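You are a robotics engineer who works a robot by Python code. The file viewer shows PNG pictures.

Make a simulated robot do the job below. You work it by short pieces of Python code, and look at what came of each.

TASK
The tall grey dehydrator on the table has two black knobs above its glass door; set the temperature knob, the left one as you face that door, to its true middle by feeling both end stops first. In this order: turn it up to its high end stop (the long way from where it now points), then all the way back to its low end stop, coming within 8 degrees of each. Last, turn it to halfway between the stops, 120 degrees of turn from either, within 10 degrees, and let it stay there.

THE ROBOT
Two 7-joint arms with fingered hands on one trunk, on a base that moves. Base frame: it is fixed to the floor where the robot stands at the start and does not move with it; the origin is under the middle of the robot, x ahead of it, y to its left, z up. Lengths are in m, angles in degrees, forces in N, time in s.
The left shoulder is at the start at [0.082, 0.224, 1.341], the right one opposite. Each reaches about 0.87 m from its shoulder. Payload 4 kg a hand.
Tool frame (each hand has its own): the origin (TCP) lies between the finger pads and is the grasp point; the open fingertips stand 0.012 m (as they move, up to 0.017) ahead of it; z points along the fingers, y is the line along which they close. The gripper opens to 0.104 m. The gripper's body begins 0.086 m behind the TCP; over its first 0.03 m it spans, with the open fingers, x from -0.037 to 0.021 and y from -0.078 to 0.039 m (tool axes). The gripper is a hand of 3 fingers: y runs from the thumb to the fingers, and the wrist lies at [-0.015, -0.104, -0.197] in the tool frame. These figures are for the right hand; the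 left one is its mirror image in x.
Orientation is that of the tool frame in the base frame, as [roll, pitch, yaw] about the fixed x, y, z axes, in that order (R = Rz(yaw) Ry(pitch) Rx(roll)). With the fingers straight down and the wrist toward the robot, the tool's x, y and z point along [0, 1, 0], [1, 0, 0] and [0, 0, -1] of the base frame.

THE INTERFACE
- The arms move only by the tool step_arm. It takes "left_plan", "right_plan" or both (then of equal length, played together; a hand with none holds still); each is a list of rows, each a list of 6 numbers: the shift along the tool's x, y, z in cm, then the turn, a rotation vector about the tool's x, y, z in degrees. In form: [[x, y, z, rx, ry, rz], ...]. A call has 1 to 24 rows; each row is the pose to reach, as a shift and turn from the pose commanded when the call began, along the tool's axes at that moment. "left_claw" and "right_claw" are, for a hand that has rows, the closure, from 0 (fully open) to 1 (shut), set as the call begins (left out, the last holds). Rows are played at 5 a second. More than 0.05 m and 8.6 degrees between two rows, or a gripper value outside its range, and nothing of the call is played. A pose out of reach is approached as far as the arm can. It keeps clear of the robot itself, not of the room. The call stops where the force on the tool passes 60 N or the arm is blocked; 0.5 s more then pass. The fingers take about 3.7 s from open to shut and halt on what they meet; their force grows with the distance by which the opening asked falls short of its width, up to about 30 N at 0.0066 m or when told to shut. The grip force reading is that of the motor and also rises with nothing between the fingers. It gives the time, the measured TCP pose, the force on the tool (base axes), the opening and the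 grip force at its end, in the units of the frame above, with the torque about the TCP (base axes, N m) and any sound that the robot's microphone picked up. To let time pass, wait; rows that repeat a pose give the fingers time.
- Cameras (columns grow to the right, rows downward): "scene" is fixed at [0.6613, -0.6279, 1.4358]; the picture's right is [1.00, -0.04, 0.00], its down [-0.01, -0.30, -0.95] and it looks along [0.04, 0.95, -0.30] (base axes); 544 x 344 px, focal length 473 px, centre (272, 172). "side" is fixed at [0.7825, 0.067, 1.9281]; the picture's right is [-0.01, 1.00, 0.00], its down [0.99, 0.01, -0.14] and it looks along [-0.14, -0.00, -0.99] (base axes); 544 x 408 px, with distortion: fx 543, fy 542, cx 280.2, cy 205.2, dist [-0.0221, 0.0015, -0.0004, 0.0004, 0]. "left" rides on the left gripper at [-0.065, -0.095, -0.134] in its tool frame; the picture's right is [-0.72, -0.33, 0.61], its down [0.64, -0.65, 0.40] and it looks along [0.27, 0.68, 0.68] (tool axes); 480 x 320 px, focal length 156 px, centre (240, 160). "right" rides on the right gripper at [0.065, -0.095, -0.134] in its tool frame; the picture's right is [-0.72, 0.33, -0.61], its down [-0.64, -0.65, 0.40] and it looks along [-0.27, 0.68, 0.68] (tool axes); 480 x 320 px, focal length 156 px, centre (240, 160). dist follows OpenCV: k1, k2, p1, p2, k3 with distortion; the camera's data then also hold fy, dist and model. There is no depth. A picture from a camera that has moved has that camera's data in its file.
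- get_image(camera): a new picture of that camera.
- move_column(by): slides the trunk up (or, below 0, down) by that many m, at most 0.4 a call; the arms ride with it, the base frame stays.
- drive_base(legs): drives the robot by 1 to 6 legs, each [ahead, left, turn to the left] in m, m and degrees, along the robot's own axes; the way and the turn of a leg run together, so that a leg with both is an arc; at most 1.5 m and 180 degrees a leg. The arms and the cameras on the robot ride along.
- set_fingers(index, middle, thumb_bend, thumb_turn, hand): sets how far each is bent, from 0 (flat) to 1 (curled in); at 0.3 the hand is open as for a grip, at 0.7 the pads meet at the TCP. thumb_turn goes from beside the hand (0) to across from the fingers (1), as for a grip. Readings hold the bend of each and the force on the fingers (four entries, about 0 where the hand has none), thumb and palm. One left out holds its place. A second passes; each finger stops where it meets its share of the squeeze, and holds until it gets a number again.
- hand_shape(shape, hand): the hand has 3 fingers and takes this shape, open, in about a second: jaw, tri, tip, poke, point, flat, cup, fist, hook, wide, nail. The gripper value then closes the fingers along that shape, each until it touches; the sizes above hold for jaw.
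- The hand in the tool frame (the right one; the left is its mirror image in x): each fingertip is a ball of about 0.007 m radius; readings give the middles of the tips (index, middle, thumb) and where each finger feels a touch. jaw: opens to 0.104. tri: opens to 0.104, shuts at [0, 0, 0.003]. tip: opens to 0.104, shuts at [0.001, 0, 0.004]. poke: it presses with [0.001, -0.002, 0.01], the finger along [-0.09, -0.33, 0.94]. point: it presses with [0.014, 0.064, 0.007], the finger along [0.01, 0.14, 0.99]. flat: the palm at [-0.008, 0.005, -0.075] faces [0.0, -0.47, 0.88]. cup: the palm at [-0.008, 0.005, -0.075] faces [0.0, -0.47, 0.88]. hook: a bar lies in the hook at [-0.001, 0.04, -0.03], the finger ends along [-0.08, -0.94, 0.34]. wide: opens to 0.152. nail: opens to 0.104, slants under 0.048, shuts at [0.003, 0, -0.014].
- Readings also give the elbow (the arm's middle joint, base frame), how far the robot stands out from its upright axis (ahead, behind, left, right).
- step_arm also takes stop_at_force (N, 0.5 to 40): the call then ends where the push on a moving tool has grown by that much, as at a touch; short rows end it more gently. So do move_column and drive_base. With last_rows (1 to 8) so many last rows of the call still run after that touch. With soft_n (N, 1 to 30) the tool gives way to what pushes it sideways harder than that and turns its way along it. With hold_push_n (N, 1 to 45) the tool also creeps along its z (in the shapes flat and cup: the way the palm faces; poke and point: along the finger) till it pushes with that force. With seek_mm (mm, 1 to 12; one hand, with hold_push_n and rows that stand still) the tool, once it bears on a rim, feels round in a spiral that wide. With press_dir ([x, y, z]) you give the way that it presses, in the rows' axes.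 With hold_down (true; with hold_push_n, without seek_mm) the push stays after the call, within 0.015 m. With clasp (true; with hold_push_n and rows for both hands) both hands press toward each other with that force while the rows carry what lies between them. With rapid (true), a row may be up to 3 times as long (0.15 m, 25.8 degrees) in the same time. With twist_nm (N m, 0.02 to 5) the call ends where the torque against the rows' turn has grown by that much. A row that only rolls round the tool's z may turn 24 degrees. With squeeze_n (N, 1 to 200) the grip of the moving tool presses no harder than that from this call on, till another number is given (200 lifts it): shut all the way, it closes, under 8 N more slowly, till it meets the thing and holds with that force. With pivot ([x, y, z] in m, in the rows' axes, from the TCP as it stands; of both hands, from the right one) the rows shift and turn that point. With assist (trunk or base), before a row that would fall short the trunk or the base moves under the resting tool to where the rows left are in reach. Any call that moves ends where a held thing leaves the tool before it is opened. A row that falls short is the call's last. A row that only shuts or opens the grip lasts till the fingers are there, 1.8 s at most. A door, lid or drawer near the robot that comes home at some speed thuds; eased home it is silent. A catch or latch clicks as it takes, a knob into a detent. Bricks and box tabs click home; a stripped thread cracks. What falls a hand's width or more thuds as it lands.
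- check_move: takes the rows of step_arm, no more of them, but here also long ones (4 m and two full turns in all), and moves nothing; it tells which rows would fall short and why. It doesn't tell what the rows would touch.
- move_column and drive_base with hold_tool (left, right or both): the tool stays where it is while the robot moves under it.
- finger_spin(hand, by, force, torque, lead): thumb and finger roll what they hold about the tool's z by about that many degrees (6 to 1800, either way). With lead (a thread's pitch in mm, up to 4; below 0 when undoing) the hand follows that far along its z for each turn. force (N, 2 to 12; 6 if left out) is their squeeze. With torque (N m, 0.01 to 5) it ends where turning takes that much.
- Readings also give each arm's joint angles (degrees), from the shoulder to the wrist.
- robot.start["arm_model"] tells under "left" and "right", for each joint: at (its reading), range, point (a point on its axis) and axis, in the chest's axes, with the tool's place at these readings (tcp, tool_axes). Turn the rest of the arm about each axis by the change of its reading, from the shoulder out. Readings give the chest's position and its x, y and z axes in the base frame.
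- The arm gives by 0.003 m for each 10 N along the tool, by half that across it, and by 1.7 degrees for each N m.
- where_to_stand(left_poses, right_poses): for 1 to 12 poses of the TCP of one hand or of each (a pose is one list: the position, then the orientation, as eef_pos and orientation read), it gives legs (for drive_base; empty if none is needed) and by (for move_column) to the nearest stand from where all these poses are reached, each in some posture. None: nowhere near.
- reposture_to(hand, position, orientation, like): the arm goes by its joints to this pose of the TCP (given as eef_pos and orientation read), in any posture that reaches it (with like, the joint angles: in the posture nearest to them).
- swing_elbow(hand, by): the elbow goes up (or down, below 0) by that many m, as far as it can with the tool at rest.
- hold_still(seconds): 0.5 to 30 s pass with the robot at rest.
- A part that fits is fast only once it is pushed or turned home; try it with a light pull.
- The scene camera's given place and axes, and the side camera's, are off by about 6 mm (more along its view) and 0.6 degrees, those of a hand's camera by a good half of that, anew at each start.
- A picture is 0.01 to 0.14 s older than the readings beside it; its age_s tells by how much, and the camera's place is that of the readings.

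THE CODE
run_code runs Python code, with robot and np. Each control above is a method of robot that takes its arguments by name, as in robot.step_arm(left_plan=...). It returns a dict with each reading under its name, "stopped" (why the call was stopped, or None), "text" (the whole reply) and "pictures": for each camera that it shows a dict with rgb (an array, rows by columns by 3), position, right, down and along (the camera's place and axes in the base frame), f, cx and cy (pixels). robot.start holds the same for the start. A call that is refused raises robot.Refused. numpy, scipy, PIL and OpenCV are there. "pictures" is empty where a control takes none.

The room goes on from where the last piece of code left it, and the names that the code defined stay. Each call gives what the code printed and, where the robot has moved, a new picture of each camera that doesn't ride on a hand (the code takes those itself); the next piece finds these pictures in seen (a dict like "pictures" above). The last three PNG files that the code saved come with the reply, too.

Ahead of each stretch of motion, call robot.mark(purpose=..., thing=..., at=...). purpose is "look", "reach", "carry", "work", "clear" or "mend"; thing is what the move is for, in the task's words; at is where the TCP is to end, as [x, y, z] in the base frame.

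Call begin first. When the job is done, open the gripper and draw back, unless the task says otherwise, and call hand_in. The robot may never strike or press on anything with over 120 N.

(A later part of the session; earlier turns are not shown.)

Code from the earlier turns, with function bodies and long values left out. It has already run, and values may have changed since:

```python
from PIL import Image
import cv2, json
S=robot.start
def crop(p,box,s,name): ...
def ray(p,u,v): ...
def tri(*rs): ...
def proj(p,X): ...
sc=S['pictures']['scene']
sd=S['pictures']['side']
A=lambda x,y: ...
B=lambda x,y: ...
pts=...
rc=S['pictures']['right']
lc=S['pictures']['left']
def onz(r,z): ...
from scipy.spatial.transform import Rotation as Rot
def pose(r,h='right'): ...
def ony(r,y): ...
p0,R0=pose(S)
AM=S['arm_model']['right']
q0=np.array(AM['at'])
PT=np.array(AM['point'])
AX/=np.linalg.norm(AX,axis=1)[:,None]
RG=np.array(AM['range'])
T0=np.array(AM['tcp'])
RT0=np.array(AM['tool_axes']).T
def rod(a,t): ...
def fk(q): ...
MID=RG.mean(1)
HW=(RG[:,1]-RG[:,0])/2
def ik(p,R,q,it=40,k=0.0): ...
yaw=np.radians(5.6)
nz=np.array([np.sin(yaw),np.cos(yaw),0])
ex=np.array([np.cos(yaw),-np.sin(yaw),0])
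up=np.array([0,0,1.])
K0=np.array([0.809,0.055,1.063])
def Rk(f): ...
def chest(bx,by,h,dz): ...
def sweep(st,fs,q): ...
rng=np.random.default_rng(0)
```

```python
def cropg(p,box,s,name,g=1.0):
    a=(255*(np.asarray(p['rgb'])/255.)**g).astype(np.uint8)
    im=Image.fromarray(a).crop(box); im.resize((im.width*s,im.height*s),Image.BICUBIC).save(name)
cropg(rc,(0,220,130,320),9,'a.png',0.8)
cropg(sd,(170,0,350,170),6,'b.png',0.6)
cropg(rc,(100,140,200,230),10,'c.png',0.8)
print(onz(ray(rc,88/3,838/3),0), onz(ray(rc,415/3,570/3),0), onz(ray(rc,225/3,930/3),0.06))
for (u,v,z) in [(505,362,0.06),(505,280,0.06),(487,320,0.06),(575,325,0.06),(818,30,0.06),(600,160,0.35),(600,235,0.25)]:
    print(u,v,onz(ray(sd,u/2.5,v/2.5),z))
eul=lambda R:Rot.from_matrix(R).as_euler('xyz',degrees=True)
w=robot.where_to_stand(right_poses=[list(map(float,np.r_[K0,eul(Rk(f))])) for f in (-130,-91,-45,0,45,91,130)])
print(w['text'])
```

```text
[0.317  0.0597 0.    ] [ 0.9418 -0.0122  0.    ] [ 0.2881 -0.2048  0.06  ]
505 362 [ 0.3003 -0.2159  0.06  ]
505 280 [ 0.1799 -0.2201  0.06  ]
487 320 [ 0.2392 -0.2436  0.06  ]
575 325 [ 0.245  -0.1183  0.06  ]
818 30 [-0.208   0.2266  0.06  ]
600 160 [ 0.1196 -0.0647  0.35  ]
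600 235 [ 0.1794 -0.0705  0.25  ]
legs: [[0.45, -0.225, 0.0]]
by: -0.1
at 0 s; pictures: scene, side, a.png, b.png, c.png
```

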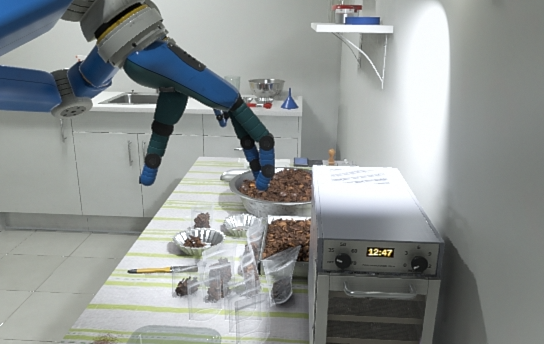

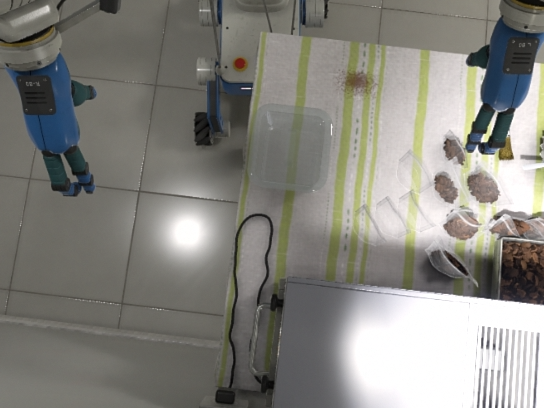

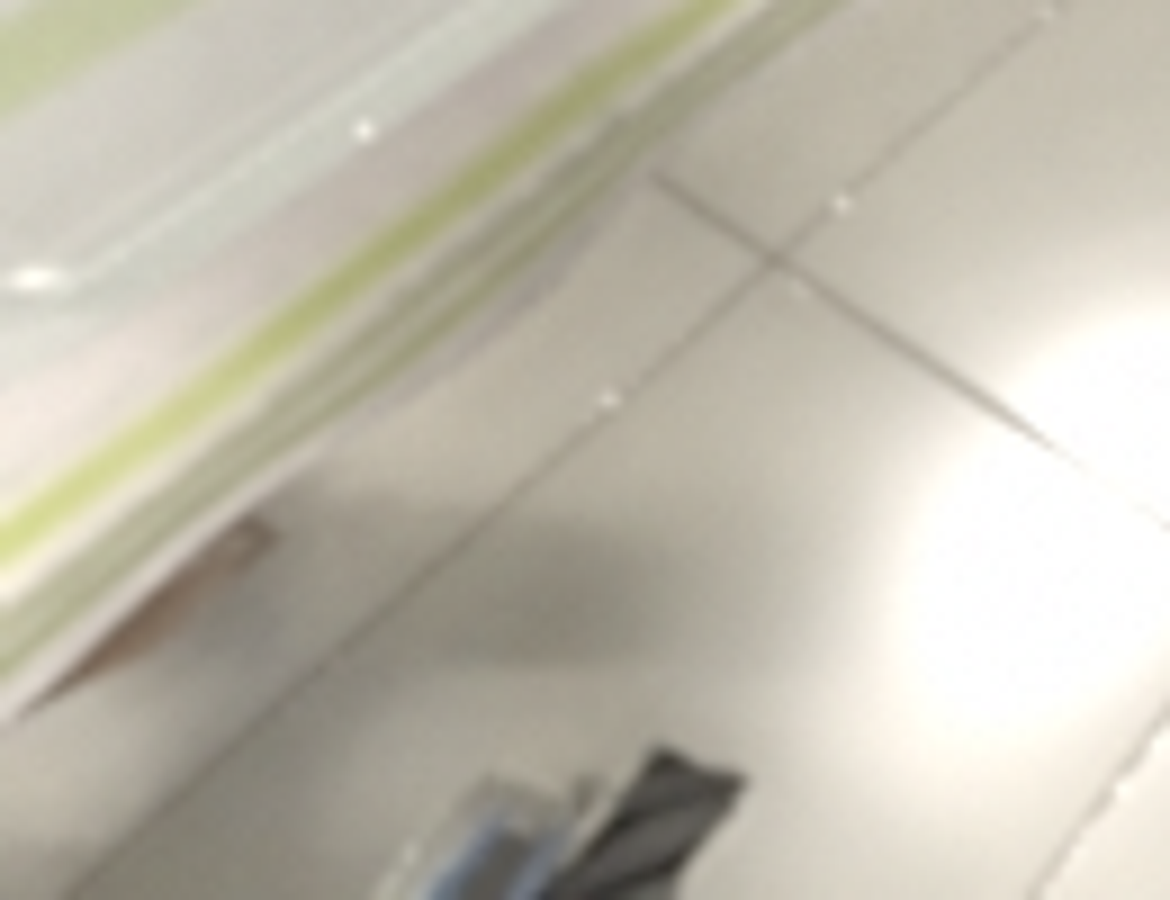

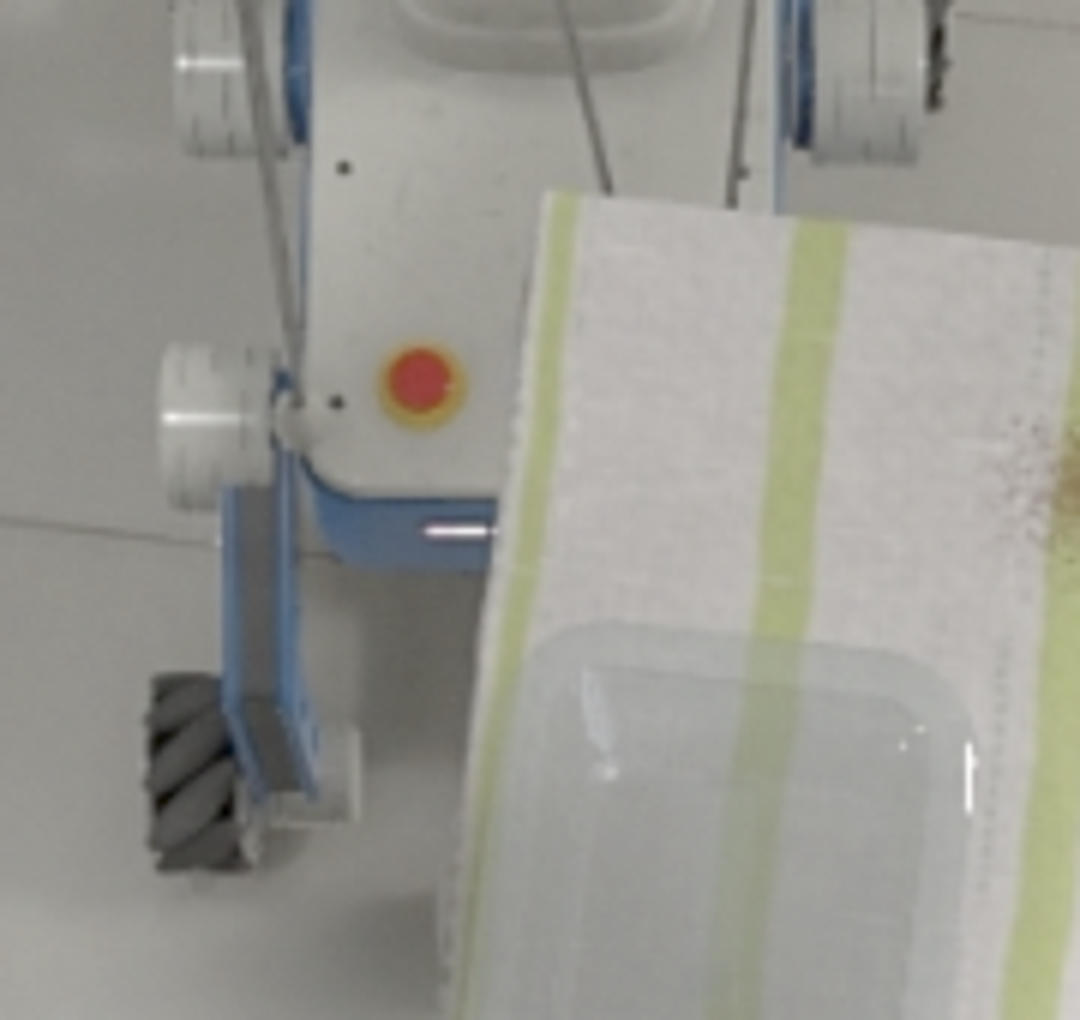

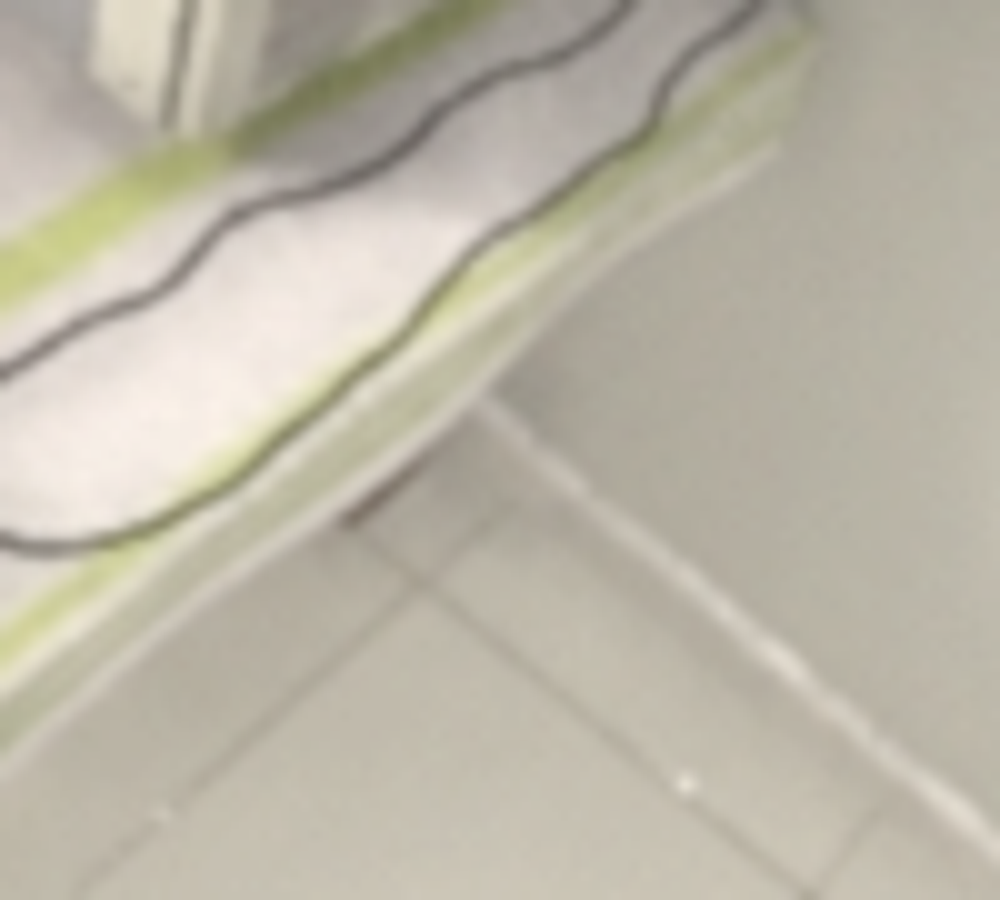

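```python
def onplane(r,P,n): o,d=r; return o+d*((P-o)@n)/(d@n)
def rect(p,C,half=0.03,N=600):
    s=np.linspace(-half,half,N); U,V=np.meshgrid(s,-s)
    X=C+U[...,None]*ex+V[...,None]*up-p['position']
    z=X@p['along']; u=p['cx']+p['f']*(X@p['right'])/z; v=p['cy']+p.get('fy',p['f'])*(X@p['down'])/z
    return cv2.remap(np.asarray(p['rgb']),(u-0.5).astype(np.float32),(v-0.5).astype(np.float32),cv2.INTER_CUBIC)
Cf=onplane(ray(sc,*A(301,293)),K0,nz); print(Cf)
a=rect(sc,Cf); b=rect(sc,Cf+0.02*nz)
for im in (a,b):
    cv2.drawMarker(im,(300,300),(255,0,0),cv2.MARKER_CROSS,20,1)
cv2.circle(a,(300,300),125,(255,0,0),1)
for t in (-120,-60,0,60,120): cv2.line(b,(300,300),(int(300+290*np.sin(np.radians(t))),int(300-290*np.cos(np.radians(t)))),(255,0,0),1)
Image.fromarray(np.hstack([a,b])).save('a.png')
W0=np.array([1.0,0,0]); wall=lambda X:(W0-X)@ex
for st in [(0.33,-0.42,45,0),(0.33,-0.42,45,-0.12),(0.36,-0.46,52,0),(0.40,-0.48,60,0),(0.40,-0.48,60,-0.1),(0.28,-0.38,35,-0.1),(0.30,-0.40,40,0)]:
    c,Rc=chest(*st)
    print(st,'tips to wall',round(wall(c+Rc@np.array([0.689,-0.19,0])),3),'elbow',round(wall(c+Rc@np.array([0.3316,-0.4308,0])),3),'shoulder',c+Rc@np.array([.082,-.224,0]))
    o=sweep(st,[0]*6,np.array([48,9,-50,37,33,66,4.]))[-1]
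    a=sweep(st,range(0,136,15),o[1]);b=sweep(st,range(0,-166,-15),o[1])
    for x in (b[::-1]+a[1:])[1::3]: print('   ',x[0],x[1].round(0),round(x[2],4),'elbow',x[3][3].round(2),'wall',round(wall(x[3][3]),2),round(wall(x[3][5]),2))
```

```text
[0.8046 0.0554 1.0619]
(0.33, -0.42, 45, 0) tips to wall 0.042 elbow 0.082 shoulder [ 0.5464 -0.5204  1.336 ]
    -150 [ 76.  47. -98.  88. -32.   4. -26.] 0.0 elbow [ 0.85 -0.42  1.32] wall 0.1 0.16
    -105 [ 53.  41. -69.  71. -10.  36. -30.] 0.0 elbow [ 0.83 -0.45  1.21] wall 0.12 0.1
    -60 [ 45.  30. -60.  55.  10.  57. -17.] 0.0 elbow [ 0.79 -0.43  1.15] wall 0.17 0.1
    -15 [ 38.  20. -52.  51.  29.  61.   2.] 0.0 elbow [ 0.74 -0.42  1.11] wall 0.22 0.15
    30 [ 28.  14. -42.  63.  50.  49.  13.] 0.0 elbow [ 0.69 -0.44  1.07] wall 0.26 0.23
    75 [ 15.   0. -25.  80.  83.  27.  -0.] 0.0001 elbow [ 0.6  -0.44  1.04] wall 0.35 0.29
    120 [ 17.   1. -25.  93. 152.  42. -29.] 0.0002 elbow [ 0.61 -0.44  1.04] wall 0.34 0.29
(0.33, -0.42, 45, -0.12) tips to wall 0.042 elbow 0.082 shoulder [ 0.5464 -0.5204  1.216 ]
    -150 [  94.   54. -105.   97.  -35.    6.  -10.] 0.0001 elbow [ 0.85 -0.43  1.3 ] wall 0.11 0.16
    -105 [ 64.  52. -71.  85.  -9.  30. -18.] 0.0 elbow [ 0.86 -0.46  1.17] wall 0.1 0.1
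    -60 [ 50.  42. -57.  76.  14.  42. -11.] 0.0 elbow [ 0.83 -0.46  1.08] wall 0.12 0.1
    -15 [ 38.  31. -46.  77.  35.  41.  -2.] 0.0 elbow [ 0.78 -0.46  1.01] wall 0.17 0.15
    30 [ 25.  14. -31.  86.  59.  28.  -4.] 0.0 elbow [ 0.69 -0.45  0.94] wall 0.26 0.23
    75 [ 17.  -5. -19.  97. 123.  26. -50.] 0.0001 elbow [ 0.59 -0.42  0.92] wall 0.37 0.29
    120 [ 24.  -3. -20. 105. 160.  59. -42.] 0.0002 elbow [ 0.62 -0.4   0.94] wall 0.34 0.29
(0.36, -0.46, 52, 0) tips to wall 0.062 elbow 0.051 shoulder [ 0.587  -0.5333  1.336 ]
    -150 [  78.   50. -102.   91.  -24.   -3.  -29.] 0.0 elbow [ 0.89 -0.41  1.33] wall 0.07 0.16
    -105 [ 51.  45. -67.  76.  -7.  29. -32.] 0.0 elbow [ 0.87 -0.45  1.21] wall 0.09 0.1
    -60 [ 41.  34. -56.  61.  13.  51. -21.] 0.0 elbow [ 0.82 -0.44  1.15] wall 0.13 0.1
    -15 [ 34.  23. -49.  55.  32.  58.  -4.] 0.0 elbow [ 0.77 -0.43  1.1 ] wall 0.18 0.15
    30 [ 25.  14. -39.  64.  53.  49.   7.] 0.0 elbow [ 0.72 -0.44  1.06] wall 0.24 0.23
    75 [ 15.   0. -24.  80.  84.  32.  -3.] 0.0001 elbow [ 0.63 -0.45  1.04] wall 0.32 0.29
    120 [ 15.  -3. -20.  93. 145.  43. -27.] 0.0002 elbow [ 0.62 -0.44  1.04] wall 0.33 0.29
(0.4, -0.48, 60, 0) tips to wall 0.093 elbow 0.021 shoulder [ 0.635 -0.521  1.336]
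    -150 [  77.   57. -103.   99.  -13.  -12.  -39.] 0.0 elbow [ 0.93 -0.39  1.34] wall 0.03 0.16
    -105 [ 44.  52. -63.  86.  -3.  20. -37.] 0.0 elbow [ 0.92 -0.45  1.21] wall 0.04 0.1
    -60 [ 33.  40. -51.  72.  16.  43. -28.] 0.0 elbow [ 0.87 -0.45  1.14] wall 0.08 0.1
    -15 [ 27.  27. -43.  66.  35.  54. -12.] 0.0 elbow [ 0.81 -0.44  1.09] wall 0.14 0.15
    30 [ 19.  15. -34.  72.  55.  50.  -1.] 0.0 elbow [ 0.75 -0.45  1.05] wall 0.21 0.23
    75 [ 11.   1. -23.  85.  86.  37.  -7.] 0.0 elbow [ 0.67 -0.45  1.03] wall 0.29 0.29
    120 [ 11.  -3. -18.  97. 139.  47. -24.] 0.0002 elbow [ 0.65 -0.44  1.03] wall 0.31 0.29
(0.4, -0.48, 60, -0.1) tips to wall 0.093 elbow 0.021 shoulder [ 0.635 -0.521  1.236]
    -150 [  98.   62. -116.  107.   -9.  -10.  -29.] 0.0001 elbow [ 0.92 -0.39  1.34] wall 0.04 0.16
    -105 [ 55.  62. -67.  97.   1.  15. -28.] 0.0 elbow [ 0.94 -0.46  1.18] wall 0.01 0.1
    -60 [ 36.  49. -48.  88.  21.  31. -25.] 0.0 elbow [ 0.9  -0.47  1.08] wall 0.05 0.1
    -15 [ 25.  33. -37.  86.  40.  37. -17.] 0.0 elbow [ 0.84 -0.47  1.  ] wall 0.12 0.15
    30 [ 16.  13. -25.  91.  62.  33. -16.] 0.0 elbow [ 0.74 -0.46  0.94] wall 0.22 0.23
    75 [ 11.  -7. -15. 100. 106.  31. -40.] 0.0 elbow [ 0.63 -0.43  0.93] wall 0.33 0.29
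    120 [ 17.  -6. -15. 108. 146.  60. -37.] 0.0002 elbow [ 0.65 -0.41  0.94] wall 0.31 0.29
(0.28, -0.38, 35, -0.1) tips to wall 0.033 elbow 0.147 shoulder [ 0.4757 -0.5165  1.236 ]
    -150 [ 84.  46. -91.  84. -39.  19. -17.] 0.0 elbow [ 0.79 -0.45  1.26] wall 0.16 0.16
    -105 [ 67.  39. -71.  68. -12.  44. -19.] 0.0 elbow [ 0.78 -0.45  1.17] wall 0.17 0.1
    -60 [ 57.  30. -62.  57.   9.  56.  -5.] 0.0 elbow [ 0.75 -0.43  1.11] wall 0.2 0.1
    -15 [ 47.  24. -54.  60.  30.  52.   9.] 0.0 elbow [ 0.72 -0.43  1.05] wall 0.24 0.15
    30 [ 34.  15. -41.  74.  53.  34.  12.] 0.0 elbow [ 0.66 -0.44  0.99] wall 0.3 0.23
    75 [ 16. -23.  -0.  89.  28.  -9.  26.] 0.0273 elbow [ 0.47 -0.36  0.96] wall 0.49 0.28
    120 [ 23. -15. -12.  97. -12. -49. 117.] 0.0 elbow [ 0.52 -0.37  0.96] wall 0.44 0.29
(0.3, -0.4, 40, 0) tips to wall 0.04 elbow 0.118 shoulder [ 0.5068 -0.5189  1.336 ]
    -150 [ 73.  44. -92.  81. -34.  12. -28.] 0.0 elbow [ 0.82 -0.43  1.3 ] wall 0.14 0.16
    -105 [ 57.  36. -70.  62. -10.  43. -30.] 0.0 elbow [ 0.79 -0.44  1.21] wall 0.17 0.1
    -60 [ 51.  24. -63.  43.   9.  65. -13.] 0.0 elbow [ 0.75 -0.4   1.16] wall 0.21 0.1
    -15 [ 44.  16. -55.  40.  28.  67.   8.] 0.0 elbow [ 0.71 -0.4   1.12] wall 0.25 0.15
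    30 [ 32.  12. -45.  57.  48.  50.  19.] 0.0 elbow [ 0.67 -0.43  1.08] wall 0.29 0.23
    75 [ 18.   0. -26.  76.  80.  23.   5.] 0.0 elbow [ 0.58 -0.43  1.04] wall 0.37 0.29
    120 [ 21.   3. -27.  89. 157.  40. -28.] 0.0002 elbow [ 0.6  -0.44  1.05] wall 0.35 0.29
at 0 s; pictures: a.png
```

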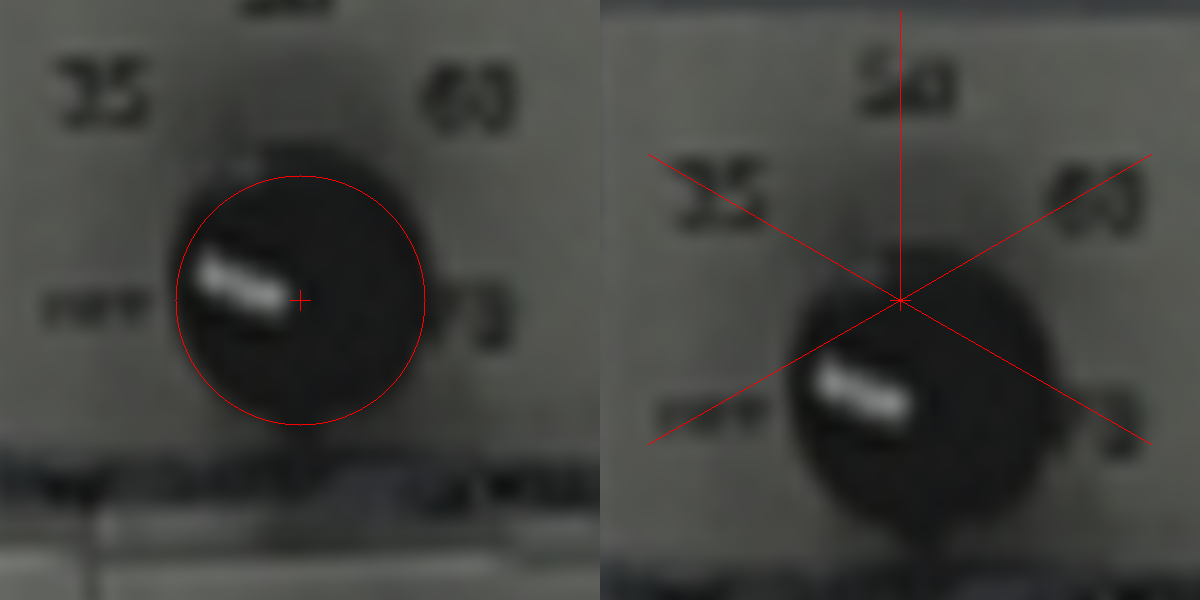

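```python
def row(pa,Ra,pb,Rb): return list(map(float,np.r_[100*Ra.T@(pb-pa),Rot.from_matrix(Ra.T@Rb).as_rotvec(degrees=True)]))
def stand_from_sh(sx,sy,h,dz):
    b=np.array([sx,sy,0])-rod(up,np.radians(h))@np.array([.082,-.224,0]); return (round(float(b[0]),3),round(float(b[1]),3),h,dz)
res=[]
for sx in (0.48,0.52):
  for sy in (-0.48,-0.53,-0.58):
    for h in (60,):
      for dz in (0,-0.08,-0.14):
        st=stand_from_sh(sx,sy,h,dz)
        o=sweep(st,[-88]*6,np.array([48,45,-60,60,0,50,-20.]))[-1]
        a=sweep(st,list(range(-88,116,12))+list(range(116,-150,-12)),o[1])
        Q=np.array([x[1] for x in a]); 
        print((sx,sy),st,'err',round(max(x[2] for x in a),4),'min',Q.min(0).round(0),'max',Q.max(0).round(0),'elb wall',round(min(wall(x[3][3]) for x in a),2))
def emu(st,fs):
    c,Rc=chest(*st); c0=np.array(S['chest position'])
    T=lambda p,R:(c0+Rc.T@(p-c),Rc.T@R)
    rows=[row(p0,R0,*T(K0-0.07*nz,Rk(fs[0])))]+[row(p0,R0,*T(K0,Rk(f))) for f in fs]
    return robot.check_move(right_plan=rows)
r=emu(stand_from_sh(0.52,-0.53,60,0),[-88,-40,10,60,110,60,10,-40,-90,-140])
print(r['text'])
```

```text
(0.48, -0.48) (0.245, -0.439, 60, 0) err 0.0002 min [ 12.   8. -73.  41. -37.  18. -33.] max [ 53.  66.  -4.  93. 157.  71.  21.] elb wall 0.16
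(0.48, -0.48) (0.245, -0.439, 60, -0.08) err 0.0153 min [ 14.  11. -77.  62. -42.  18. -36.] max [ 63.  73.  -3. 103. 164.  58.  10.] elb wall 0.15
(0.48, -0.48) (0.245, -0.439, 60, -0.14) err 0.0363 min [ 16.   8. -77.  71. -47.  14. -53.] max [ 69.  77.   3. 108. 164.  57.   7.] elb wall 0.15
(0.48, -0.53) (0.245, -0.489, 60, 0) err 0.0043 min [ 20.   1. -83.   6. -22.  18. -40.] max [ 63.  59.   2.  83. 154.  84.  24.] elb wall 0.17
(0.48, -0.53) (0.245, -0.489, 60, -0.08) err 0.0002 min [ 22.   3. -81.  49. -39.  14. -41.] max [ 69.  65.   2.  93. 163.  60.  14.] elb wall 0.16
(0.48, -0.53) (0.245, -0.489, 60, -0.14) err 0.0112 min [ 24.   3. -83.  60. -42.   8. -51.] max [ 75.  69.   6.  97. 164.  53.   9.] elb wall 0.16
(0.48, -0.58) (0.245, -0.539, 60, 0) err 0.0357 min [ 31.  11. -96.  17.  -1.  22. -52.] max [ 72.  49. -15.  71. 150.  75.  32.] elb wall 0.2
(0.48, -0.58) (0.245, -0.539, 60, -0.08) err 0.0002 min [ 30. -10. -84.  22. -33.   8. -44.] max [ 73.  56.  18.  81. 158.  69.  20.] elb wall 0.18
(0.48, -0.58) (0.245, -0.539, 60, -0.14) err 0.0572 min [ 32. -23. -59.  42. -96. -41. -30.] max [ 61.  48.  49.  86.  72.  67. 107.] elb wall 0.2
(0.52, -0.48) (0.285, -0.439, 60, 0) err 0.0002 min [  9.   5. -81.  54. -37.  10. -32.] max [ 58.  67.  -8.  98. 153.  64.  14.] elb wall 0.12
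(0.52, -0.48) (0.285, -0.439, 60, -0.08) err 0.0002 min [ 11.   6. -89.  72. -41.  11. -39.] max [ 72.  74.  -5. 107. 161.  53.   3.] elb wall 0.12
(0.52, -0.48) (0.285, -0.439, 60, -0.14) err 0.0062 min [ 13.   4. -91.  80. -46.  12. -49.] max [ 80.  78.  -0. 112. 164.  60.  -1.] elb wall 0.11
(0.52, -0.53) (0.285, -0.489, 60, 0) err 0.0002 min [ 17.  -3. -84.  38. -32.  12. -33.] max [ 63.  59.  -0.  87. 150.  68.  18.] elb wall 0.13
(0.52, -0.53) (0.285, -0.489, 60, -0.08) err 0.0002 min [ 19.  -1. -91.  60. -37.  12. -42.] max [ 76.  66.  -1.  97. 158.  53.   7.] elb wall 0.12
(0.52, -0.53) (0.285, -0.489, 60, -0.14) err 0.0002 min [ 21.  -6. -94.  70. -40.   5. -55.] max [ 84.  69.   8. 101. 161.  57.   2.] elb wall 0.12
(0.52, -0.58) (0.285, -0.539, 60, 0) err 1.4471 min [ 27. -23. -79.   2.  -2.  29. -25.] max [170.  34.  -9.  75. 145. 115. 172.] elb wall 0.21
(0.52, -0.58) (0.285, -0.539, 60, -0.08) err 0.0002 min [ 27.  -9. -92.  43. -32.  16. -43.] max [ 78.  57.   8.  85. 153.  58.  11.] elb wall 0.14
(0.52, -0.58) (0.285, -0.539, 60, -0.14) err 0.0002 min [ 29. -13. -95.  56. -35.   8. -55.] max [ 85.  60.  15.  90. 156.  52.   6.] elb wall 0.13
right hand would fall short: row 1, 2, 3, 4, 6, 7, 9, 10, 11 (row 1: joint 5, 7 at its end (1 is at the shoulder); short by 0.103 m and 59.0 degrees; another posture of the arm reaches the last pose; with assist the robot looks for a place from which the rows are in reach)
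right fingertips at the last pose, as now bent (base frame): [[0.724, -0.151, 1.016], [0.719, -0.138, 1.026], [0.752, -0.216, 1.109]]
at 0 s; pictures: scene, side
```

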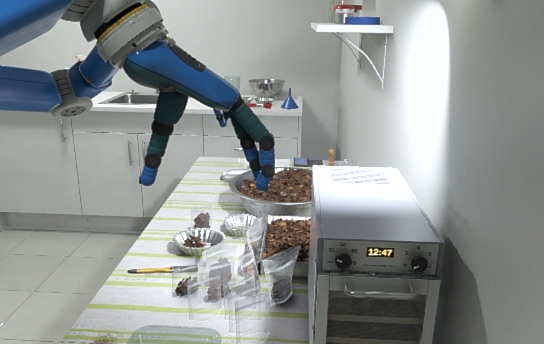

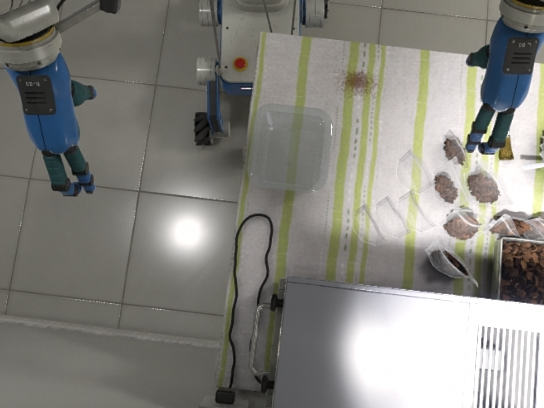

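```python
def jpath(st,f0,back,qlike,n=8):
    c,Rc=chest(*st)
    q=np.array(qlike,float)
    for i in range(3): q,e,P=ik(Rc.T@(K0-back*nz-c),Rc.T@Rk(f0),q,k=0.1)
    out=[]
    for s in np.linspace(0,1,n+1):
        p,R,P,_=fk(q0+(q-q0)*s); out.append((c+Rc@p,Rc@R,P@Rc.T+c))
    return q,out
def emu(st,fs,show=False):
    c,Rc=chest(*st); c0=np.array(S['chest position'])
    T=lambda p,R:(c0+Rc.T@(p-c),Rc.T@R)
    q,path=jpath(st,fs[0],0.07,[48,45,-60,60,0,50,-20.],6)
    if show:
        print(q.round(0))
        for p,R,P in path: print(p,R[:,2].round(2),R[:,1].round(2),round(wall(P[3]),2),round(wall(P[5]),2))
    rows=[row(p0,R0,*T(p,R)) for p,R,_ in path[1:]]+[row(p0,R0,*T(K0,Rk(f))) for f in fs]
    return robot.check_move(right_plan=rows)
FS=[-88,-40,10,60,85,105,120,60,10,-40,-90,-120,-145,-80,-16]
for i,a in enumerate([(0.52,-0.51,60,0),(0.50,-0.49,60,0),(0.52,-0.53,60,0),(0.52,-0.51,50,0),(0.52,-0.55,60,-0.08)]):
    st=stand_from_sh(*a); r=emu(st,FS,i==0); print(a,st,r['text'].split('\n')[0])
print([k for k in r])
```

```text
[ 32.  59. -52.  76.   4.  46. -30.]
[ 0.7367 -0.0296  1.2901] [ 0.  0. -1.] [0.5  0.87 0.  ] 0.14 0.29
[ 0.6862 -0.0379  1.2236] [-0.52 -0.06 -0.85] [ 0.56  0.73 -0.39] 0.13 0.25
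[ 0.6472 -0.0414  1.1945] [-0.89  0.03 -0.46] [ 0.42  0.46 -0.78] 0.13 0.21
[ 0.6387 -0.0315  1.1849] [-0.95  0.3  -0.02] [ 0.06  0.14 -0.99] 0.13 0.17
[ 0.668  -0.0135  1.1703] [-0.72  0.64  0.27] [-0.43 -0.11 -0.9 ] 0.13 0.14
[ 0.7281 -0.0024  1.1315] [-0.3   0.92  0.26] [-0.85 -0.14 -0.5 ] 0.14 0.11
[ 0.8022 -0.0147  1.063 ] [ 0.1  1.  -0. ] [-0.99  0.1   0.03] 0.14 0.09
(0.52, -0.51, 60, 0) (0.285, -0.469, 60, 0) right hand would fall short: row 5, 6, 7, 8, 9, 11, 12, 13, 14, 16, 17, 18, 19, 20, 21 (row 5: joint 5 at its end (1 is at the shoulder); short by 0.028 m and 125.0 degrees; another posture of the arm reaches the last pose; with assist the robot looks for a place from which the rows are in reach)
(0.5, -0.49, 60, 0) (0.265, -0.449, 60, 0) right hand would fall short: row 5, 6, 7, 8, 9, 11, 12, 13, 14, 16, 17, 18, 19, 20, 21 (row 5: joint 5, 7 at its end (1 is at the shoulder); short by 0.027 m and 119.0 degrees; another posture of the arm reaches the last pose; with assist the robot looks for a place from which the rows are in reach)
(0.52, -0.53, 60, 0) (0.285, -0.489, 60, 0) right hand would fall short: row 5, 6, 7, 8, 9, 11, 12, 13, 14, 16, 17, 18, 19, 20, 21 (row 5: joint 5 at its end (1 is at the shoulder); short by 0.028 m and 125.0 degrees; another posture of the arm reaches the last pose; with assist the robot looks for a place from which the rows are in reach)
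(0.52, -0.51, 50, 0) (0.296, -0.429, 50, 0) right hand would fall short: row 5, 6, 7, 8, 9, 11, 12, 13, 14, 16, 17, 18, 19, 20, 21 (row 5: joint 5 at its end (1 is at the shoulder); short by 0.025 m and 136.0 degrees; another posture of the arm reaches the last pose; with assist the robot looks for a place from which the rows are in reach)
(0.52, -0.55, 60, -0.08) (0.285, -0.509, 60, -0.08) right hand would fall short: row 5, 6, 7, 8, 9, 11, 12, 13, 14, 16, 17, 18, 19, 20, 21 (row 5: joint 5, 7 at its end (1 is at the shoulder); short by 0.021 m and 104.0 degrees; another posture of the arm reaches the last pose; with assist the robot looks for a place from which the rows are in reach)
['stopped', 'text', 'right hand would fall short', 'right fingertips at the last pose, as now bent (base frame)', 'pictures']
at 0 s; pictures: scene, side
```

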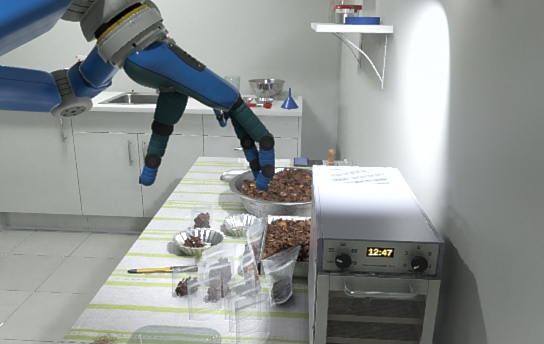

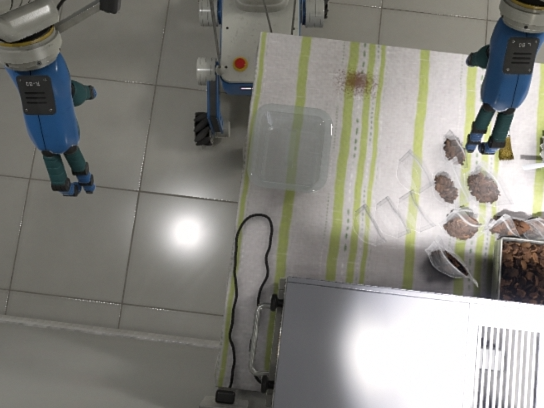

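```python
def unwrap(rows):
    out=[];prev=np.zeros(3)
    for r in rows:
        v=np.array(r[3:]);n=np.linalg.norm(v)
        if n>1e-6: v=min((v/n*(n+360*k) for k in (-2,-1,0,1)),key=lambda w:np.linalg.norm(w-prev))
        out.append(list(r[:3])+list(map(float,v)));prev=v
    return out
def emu(st,fs):
    c,Rc=chest(*st); c0=np.array(S['chest position'])
    T=lambda p,R:(c0+Rc.T@(p-c),Rc.T@R)
    q,path=jpath(st,fs[0],0.07,[48,45,-60,60,0,50,-20.],5)
    rows=unwrap([row(p0,R0,*T(p,R)) for p,R,_ in path[1:]]+[row(p0,R0,*T(K0,Rk(f))) for f in fs])
    return robot.check_move(right_plan=rows),rows
FS=[-88,-60,-30,0,30,60,85,105,118,85,50,10,-30,-70,-100,-125,-142]
for i,a in enumerate([(0.52,-0.51,60,0),(0.50,-0.49,60,0),(0.52,-0.53,60,0),(0.52,-0.51,50,0),(0.52,-0.55,60,-0.08)]):
    st=stand_from_sh(*a)
    try:
        r,rows=emu(st,FS); print(a,st,r['text'].split('\n')[0])
    except robot.Refused as e: print(e)
print(np.array(rows).round(0))
```

```text
(0.52, -0.51, 60, 0) (0.285, -0.469, 60, 0) every row is in reach
(0.5, -0.49, 60, 0) (0.265, -0.449, 60, 0) every row is in reach
(0.52, -0.53, 60, 0) (0.285, -0.489, 60, 0) right hand would fall short: row 18 (row 18: the arm is stretched; short by 0.003 m and 71.0 degrees; another posture of the arm reaches the last pose; with assist the robot looks for a place from which the rows are in reach)
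(0.52, -0.51, 50, 0) (0.296, -0.429, 50, 0) every row is in reach
(0.52, -0.55, 60, -0.08) (0.285, -0.509, 60, -0.08) every row is in reach
[[   5.   -4.    6.   24.   29.   15.]
 [   9.   -5.    7.   51.   55.   39.]
 [   9.   -2.    6.   80.   76.   70.]
 [   5.    3.    8.  111.   90.  106.]
 [  -3.    8.   14.  148.   92.  144.]
 [  -0.   14.   14.  148.   92.  144.]
 [  -0.   14.   14.  192.   62.  135.]
 [  -0.   14.   14.  234.   12.  107.]
 [  -0.   14.   14.  256.  -55.   55.]
 [  -0.   14.   14.  240. -123.  -13.]
 [  -0.   14.   14.  188. -170.  -77.]
 [  -0.   14.   14.  132. -186. -115.]
 [  -0.   14.   14.   88. -186. -133.]
 [  -0.   14.   14.   62. -182. -140.]
 [  -0.   14.   14.  132. -186. -115.]
 [  -0.   14.   14.  208. -158.  -58.]
 [  -0.   14.   14.  255.  -79.   33.]
 [  -0.   14.   14.  234.   12.  107.]
 [  -0.   14.   14.  176.   74.  140.]
 [  -0.   14.   14.  129.  100.  145.]
 [  -0.   14.   14.   93.  112.  140.]
 [  -0.   14.   14.   70.  115.  133.]]
at 0 s; pictures: scene, side
```

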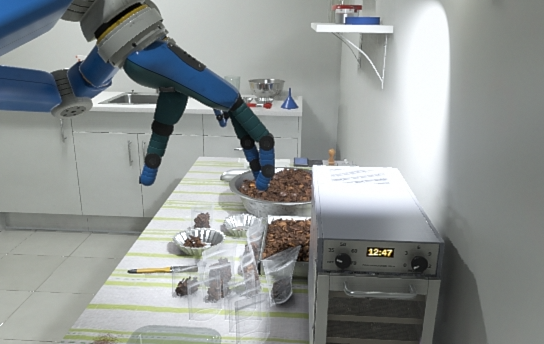

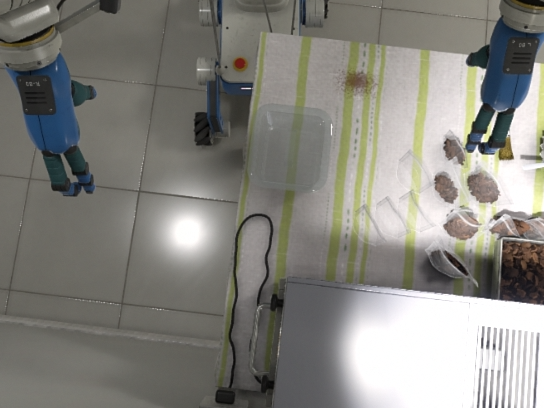

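```python
st=(0.275,-0.455,60,0)
th=np.radians(59.8); d=np.array([st[0]+0.078,st[1]])
V=np.array([[np.sin(th),-(1-np.cos(th))],[1-np.cos(th),np.sin(th)]])/th
v=np.linalg.solve(V,d); print(v)
c,Rc=chest(*st); at=c+Rc@(p0-np.array(S['chest position']))
robot.mark(purpose="reach",thing="temperature knob of the dehydrator",at=[float(x) for x in at])
r=robot.drive_base(legs=[[-0.08,0,0],[float(v[0]),float(v[1]),59.8]])
print(r['text'])
g1=robot.get_image(camera='right'); rc1=g1['pictures']['right']
Image.fromarray(rc1['rgb']).resize((1440,960),Image.BICUBIC).save('a.png')
```

```text
[ 0.0829 -0.5971]
time_s: 4.3
left_eef_pos: [0.2779, 0.1689, 1.2395]
left_orientation: [-179.9, 0.2, 148.9]
left_wrist_force: [-1.0, 0.4, -0.4]
left_moment: [0.03, -0.02, 0.0]
left_gripper_width: 0.1037
left_finger_force: 0.1
left_shape: jaw
left_bend: [0.3, 0.3, 0.3, 0.97]
left_finger forces: [0.1, 0.1, 0.1, 0.1, 0.0, 0.0]
left_fingertips: [[-0.0061, 0.0581, 0.003], [0.0112, 0.0587, 0.0039], [-0.0002, -0.0591, 0.0024]]
left_joint angles: [34.9, 68.1, -5.7, 116.9, 63.3, -93.6, 36.4]
left_elbow: [-0.0432, -0.0127, 1.2709]
right_eef_pos: [0.7331, -0.0267, 1.287]
right_orientation: [-179.9, 0.1, 148.9]
right_wrist_force: [-0.8, 0.0, -0.4]
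right_moment: [0.01, -0.03, 0.0]
right_gripper_width: 0.1037
right_finger_force: 0.0
right_shape: jaw
right_bend: [0.3, 0.3, 0.3, 0.97]
right_finger forces: [0.0, 0.0, 0.0, 0.0, 0.0, 0.1]
right_fingertips: [[0.0059, 0.0581, 0.0035], [-0.0117, 0.0594, 0.0032], [-0.0003, -0.059, 0.0023]]
right_joint angles: [74.1, 60.6, -44.6, 104.8, -114.9, 90.7, -125.8]
right_elbow: [0.8122, -0.4021, 1.3682]
trunk travel left (down, up): [-0.752, 0.188]
robot x, y, heading: [0.2731, -0.4609, 58.9]
stands out: [0.689, 0.338, 0.586, 0.503]
chest position: [0.2712, -0.4602, 1.3358]
chest axes: [[0.5169, 0.856, -0.0026], [-0.856, 0.5169, -0.0018], [-0.0002, 0.0032, 1.0]]
cut short: leg 2
at 4 s; pictures: scene, side, a.png
```

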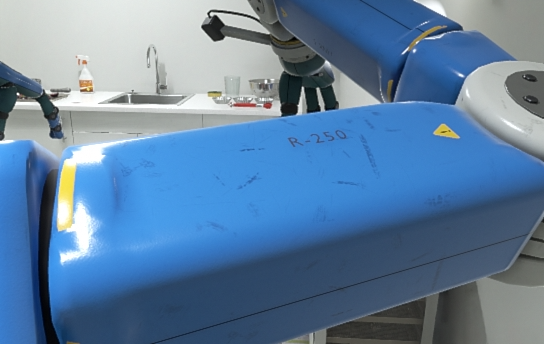

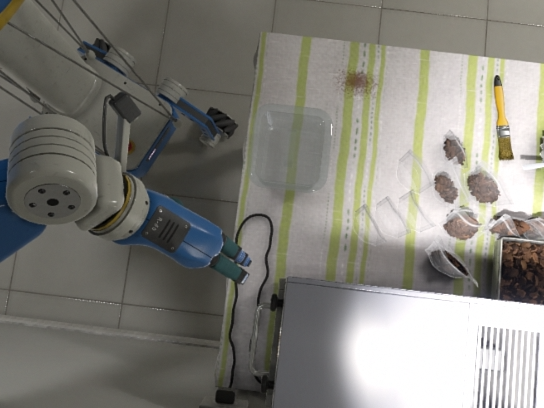

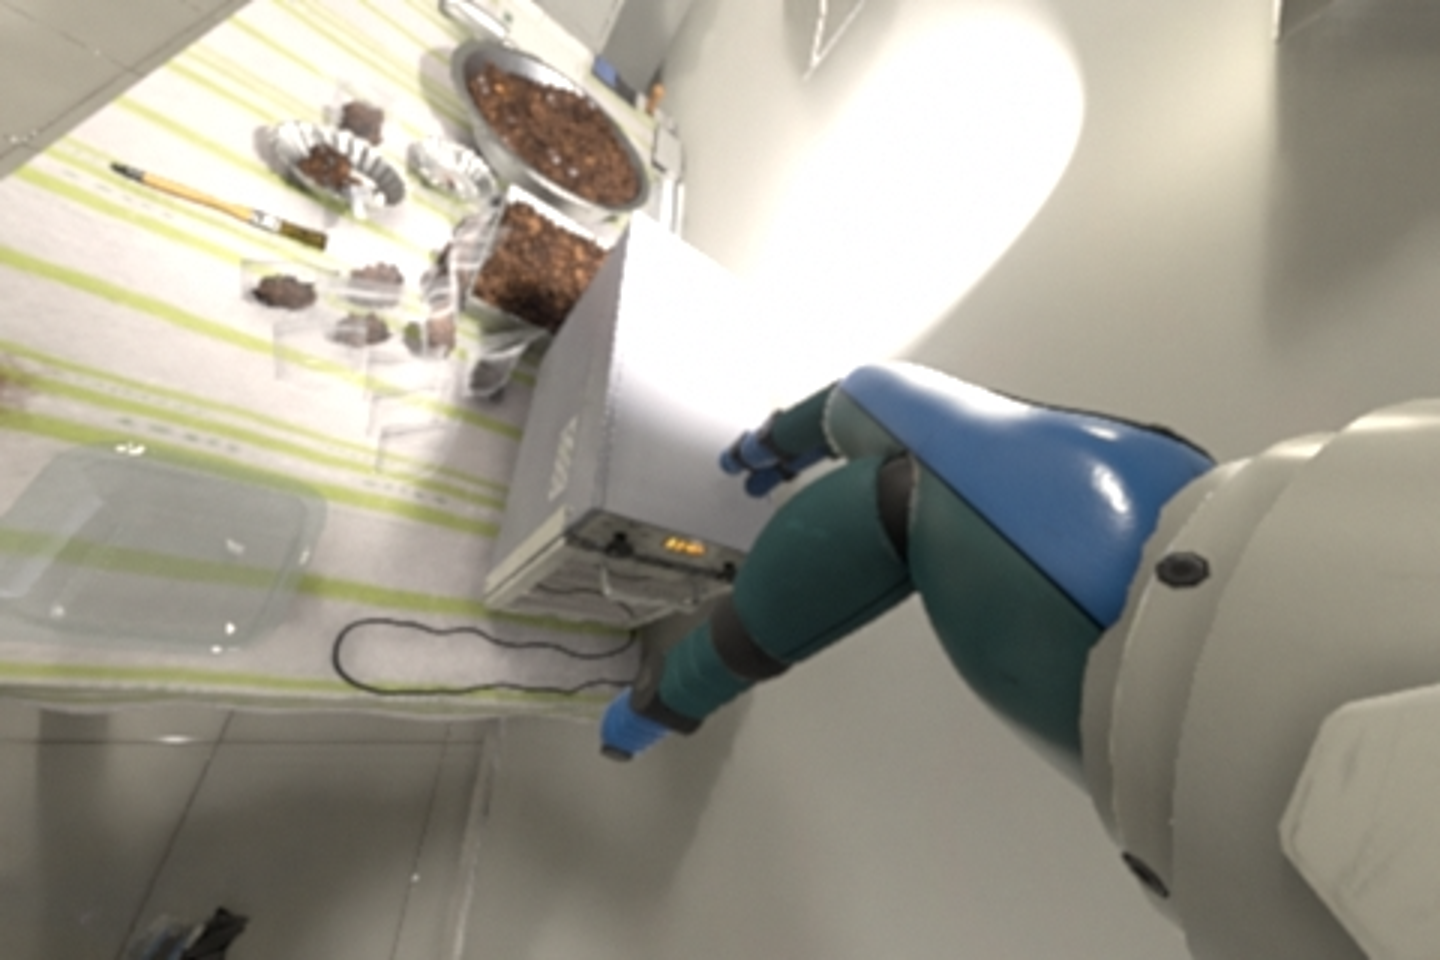

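```python
print(r['stopped'], r.get('cut short'))
sd1=seen['side']
print(tri(ray(rc1,621/3,549/3),ray(rc,438/3,298/3),ray(sd,*B(362,228)),ray(sc,*A(301,293))))
def chest_of(r): return np.array(r['chest position']),np.array(r['chest axes']).T
c,Rc=chest_of(r); qn=np.array(r['right_joint angles'])
print('fk check',c+Rc@fk(qn)[0],r['right_eef_pos'])
F0=-88
q=np.array([30,55,-48,70,0,48,-30.])
for i in range(2): q,e,P=ik(Rc.T@(K0-0.075*nz-c),Rc.T@Rk(F0),q,k=0.0)
qpre=q; print(q,e,P@Rc.T+c)
for s in np.linspace(0,1,11):
    p,R,P,_=fk(qn+(q-qn)*s); p=c+Rc@p;R=Rc@R;P=P@Rc.T+c
    print(p,'fing',(p+R@[0,.074,0]).round(3),'thumb',(p+R@[0,-.068,.01]).round(3),'cam',(p+R@[.065,-.095,-.134]).round(3),round(wall(P[3]),3),round(wall(P[5]),3))
Image.fromarray(np.abs(sd1['rgb'].astype(int)-sd['rgb'].astype(int)).clip(0,85).astype(np.uint8)*3).resize((1088,816)).save('a.png')
crop(rc1,(175,160,255,215),13,'b.png')
```

```text
None leg 2
(array([0.8101, 0.0571, 1.0653]), [0.0035298199638528816, 0.0028226218828405775, 0.003878591690098023, 0.006590963816401801])
fk check [ 0.7316 -0.0299  1.2885] [0.7331, -0.0267, 1.287]
[ 31.3743  57.8608 -48.9978  74.4781  -0.6914  48.8231 -27.2581] 1.1448392712139702e-14 [[ 0.4389 -0.4838  1.3369]
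 [ 0.5037 -0.5103  1.3398]
 [ 0.5902 -0.5183  1.299 ]
 [ 0.7913 -0.5078  1.1965]
 [ 0.8397 -0.4246  1.1504]
 [ 0.8868 -0.2263  1.0745]
 [ 0.8582 -0.1793  1.0756]]
[ 0.7316 -0.0299  1.2885] fing [0.77  0.033 1.288] thumb [ 0.697 -0.088  1.278] cam [ 0.627 -0.078  1.422] 0.15 0.296
[ 0.7031 -0.0333  1.2446] fing [0.746 0.025 1.228] thumb [ 0.661 -0.087  1.251] cam [ 0.642 -0.063  1.408] 0.147 0.27
[ 0.6756 -0.037   1.2147] fing [0.718 0.012 1.18 ] thumb [ 0.63  -0.083  1.239] cam [ 0.667 -0.047  1.391] 0.145 0.244
[ 0.6538 -0.0381  1.1969] fing [ 0.691 -0.001  1.145] thumb [ 0.612 -0.072  1.239] cam [ 0.7   -0.034  1.367] 0.144 0.219
[ 0.6417 -0.0349  1.1875] fing [ 0.666 -0.012  1.122] thumb [ 0.61  -0.054  1.245] cam [ 0.74  -0.025  1.334] 0.144 0.196
[ 0.6419 -0.0278  1.1814] fing [ 0.648 -0.019  1.108] thumb [ 0.627 -0.032  1.248] cam [ 0.781 -0.023  1.29 ] 0.144 0.173
[ 0.6553 -0.0184  1.1737] fing [ 0.64  -0.022  1.101] thumb [ 0.662 -0.01   1.242] cam [ 0.82  -0.031  1.236] 0.145 0.153
[ 0.6809 -0.0096  1.16  ] fing [ 0.643 -0.02   1.098] thumb [0.71  0.007 1.22 ] cam [ 0.852 -0.05   1.174] 0.147 0.134
[ 0.7163 -0.0048  1.1375] fing [ 0.658 -0.016  1.093] thumb [0.766 0.014 1.181] cam [ 0.874 -0.08   1.11 ] 0.15 0.117
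[ 0.7578 -0.0073  1.105 ] fing [ 0.687 -0.012  1.083] thumb [0.821 0.007 1.127] cam [ 0.883 -0.119  1.049] 0.154 0.103
[ 0.8016 -0.0197  1.063 ] fing [ 0.728 -0.012  1.066] thumb [ 0.87  -0.016  1.061] cam [ 0.881 -0.162  0.995] 0.158 0.091
at 4 s; pictures: a.png, b.png
```

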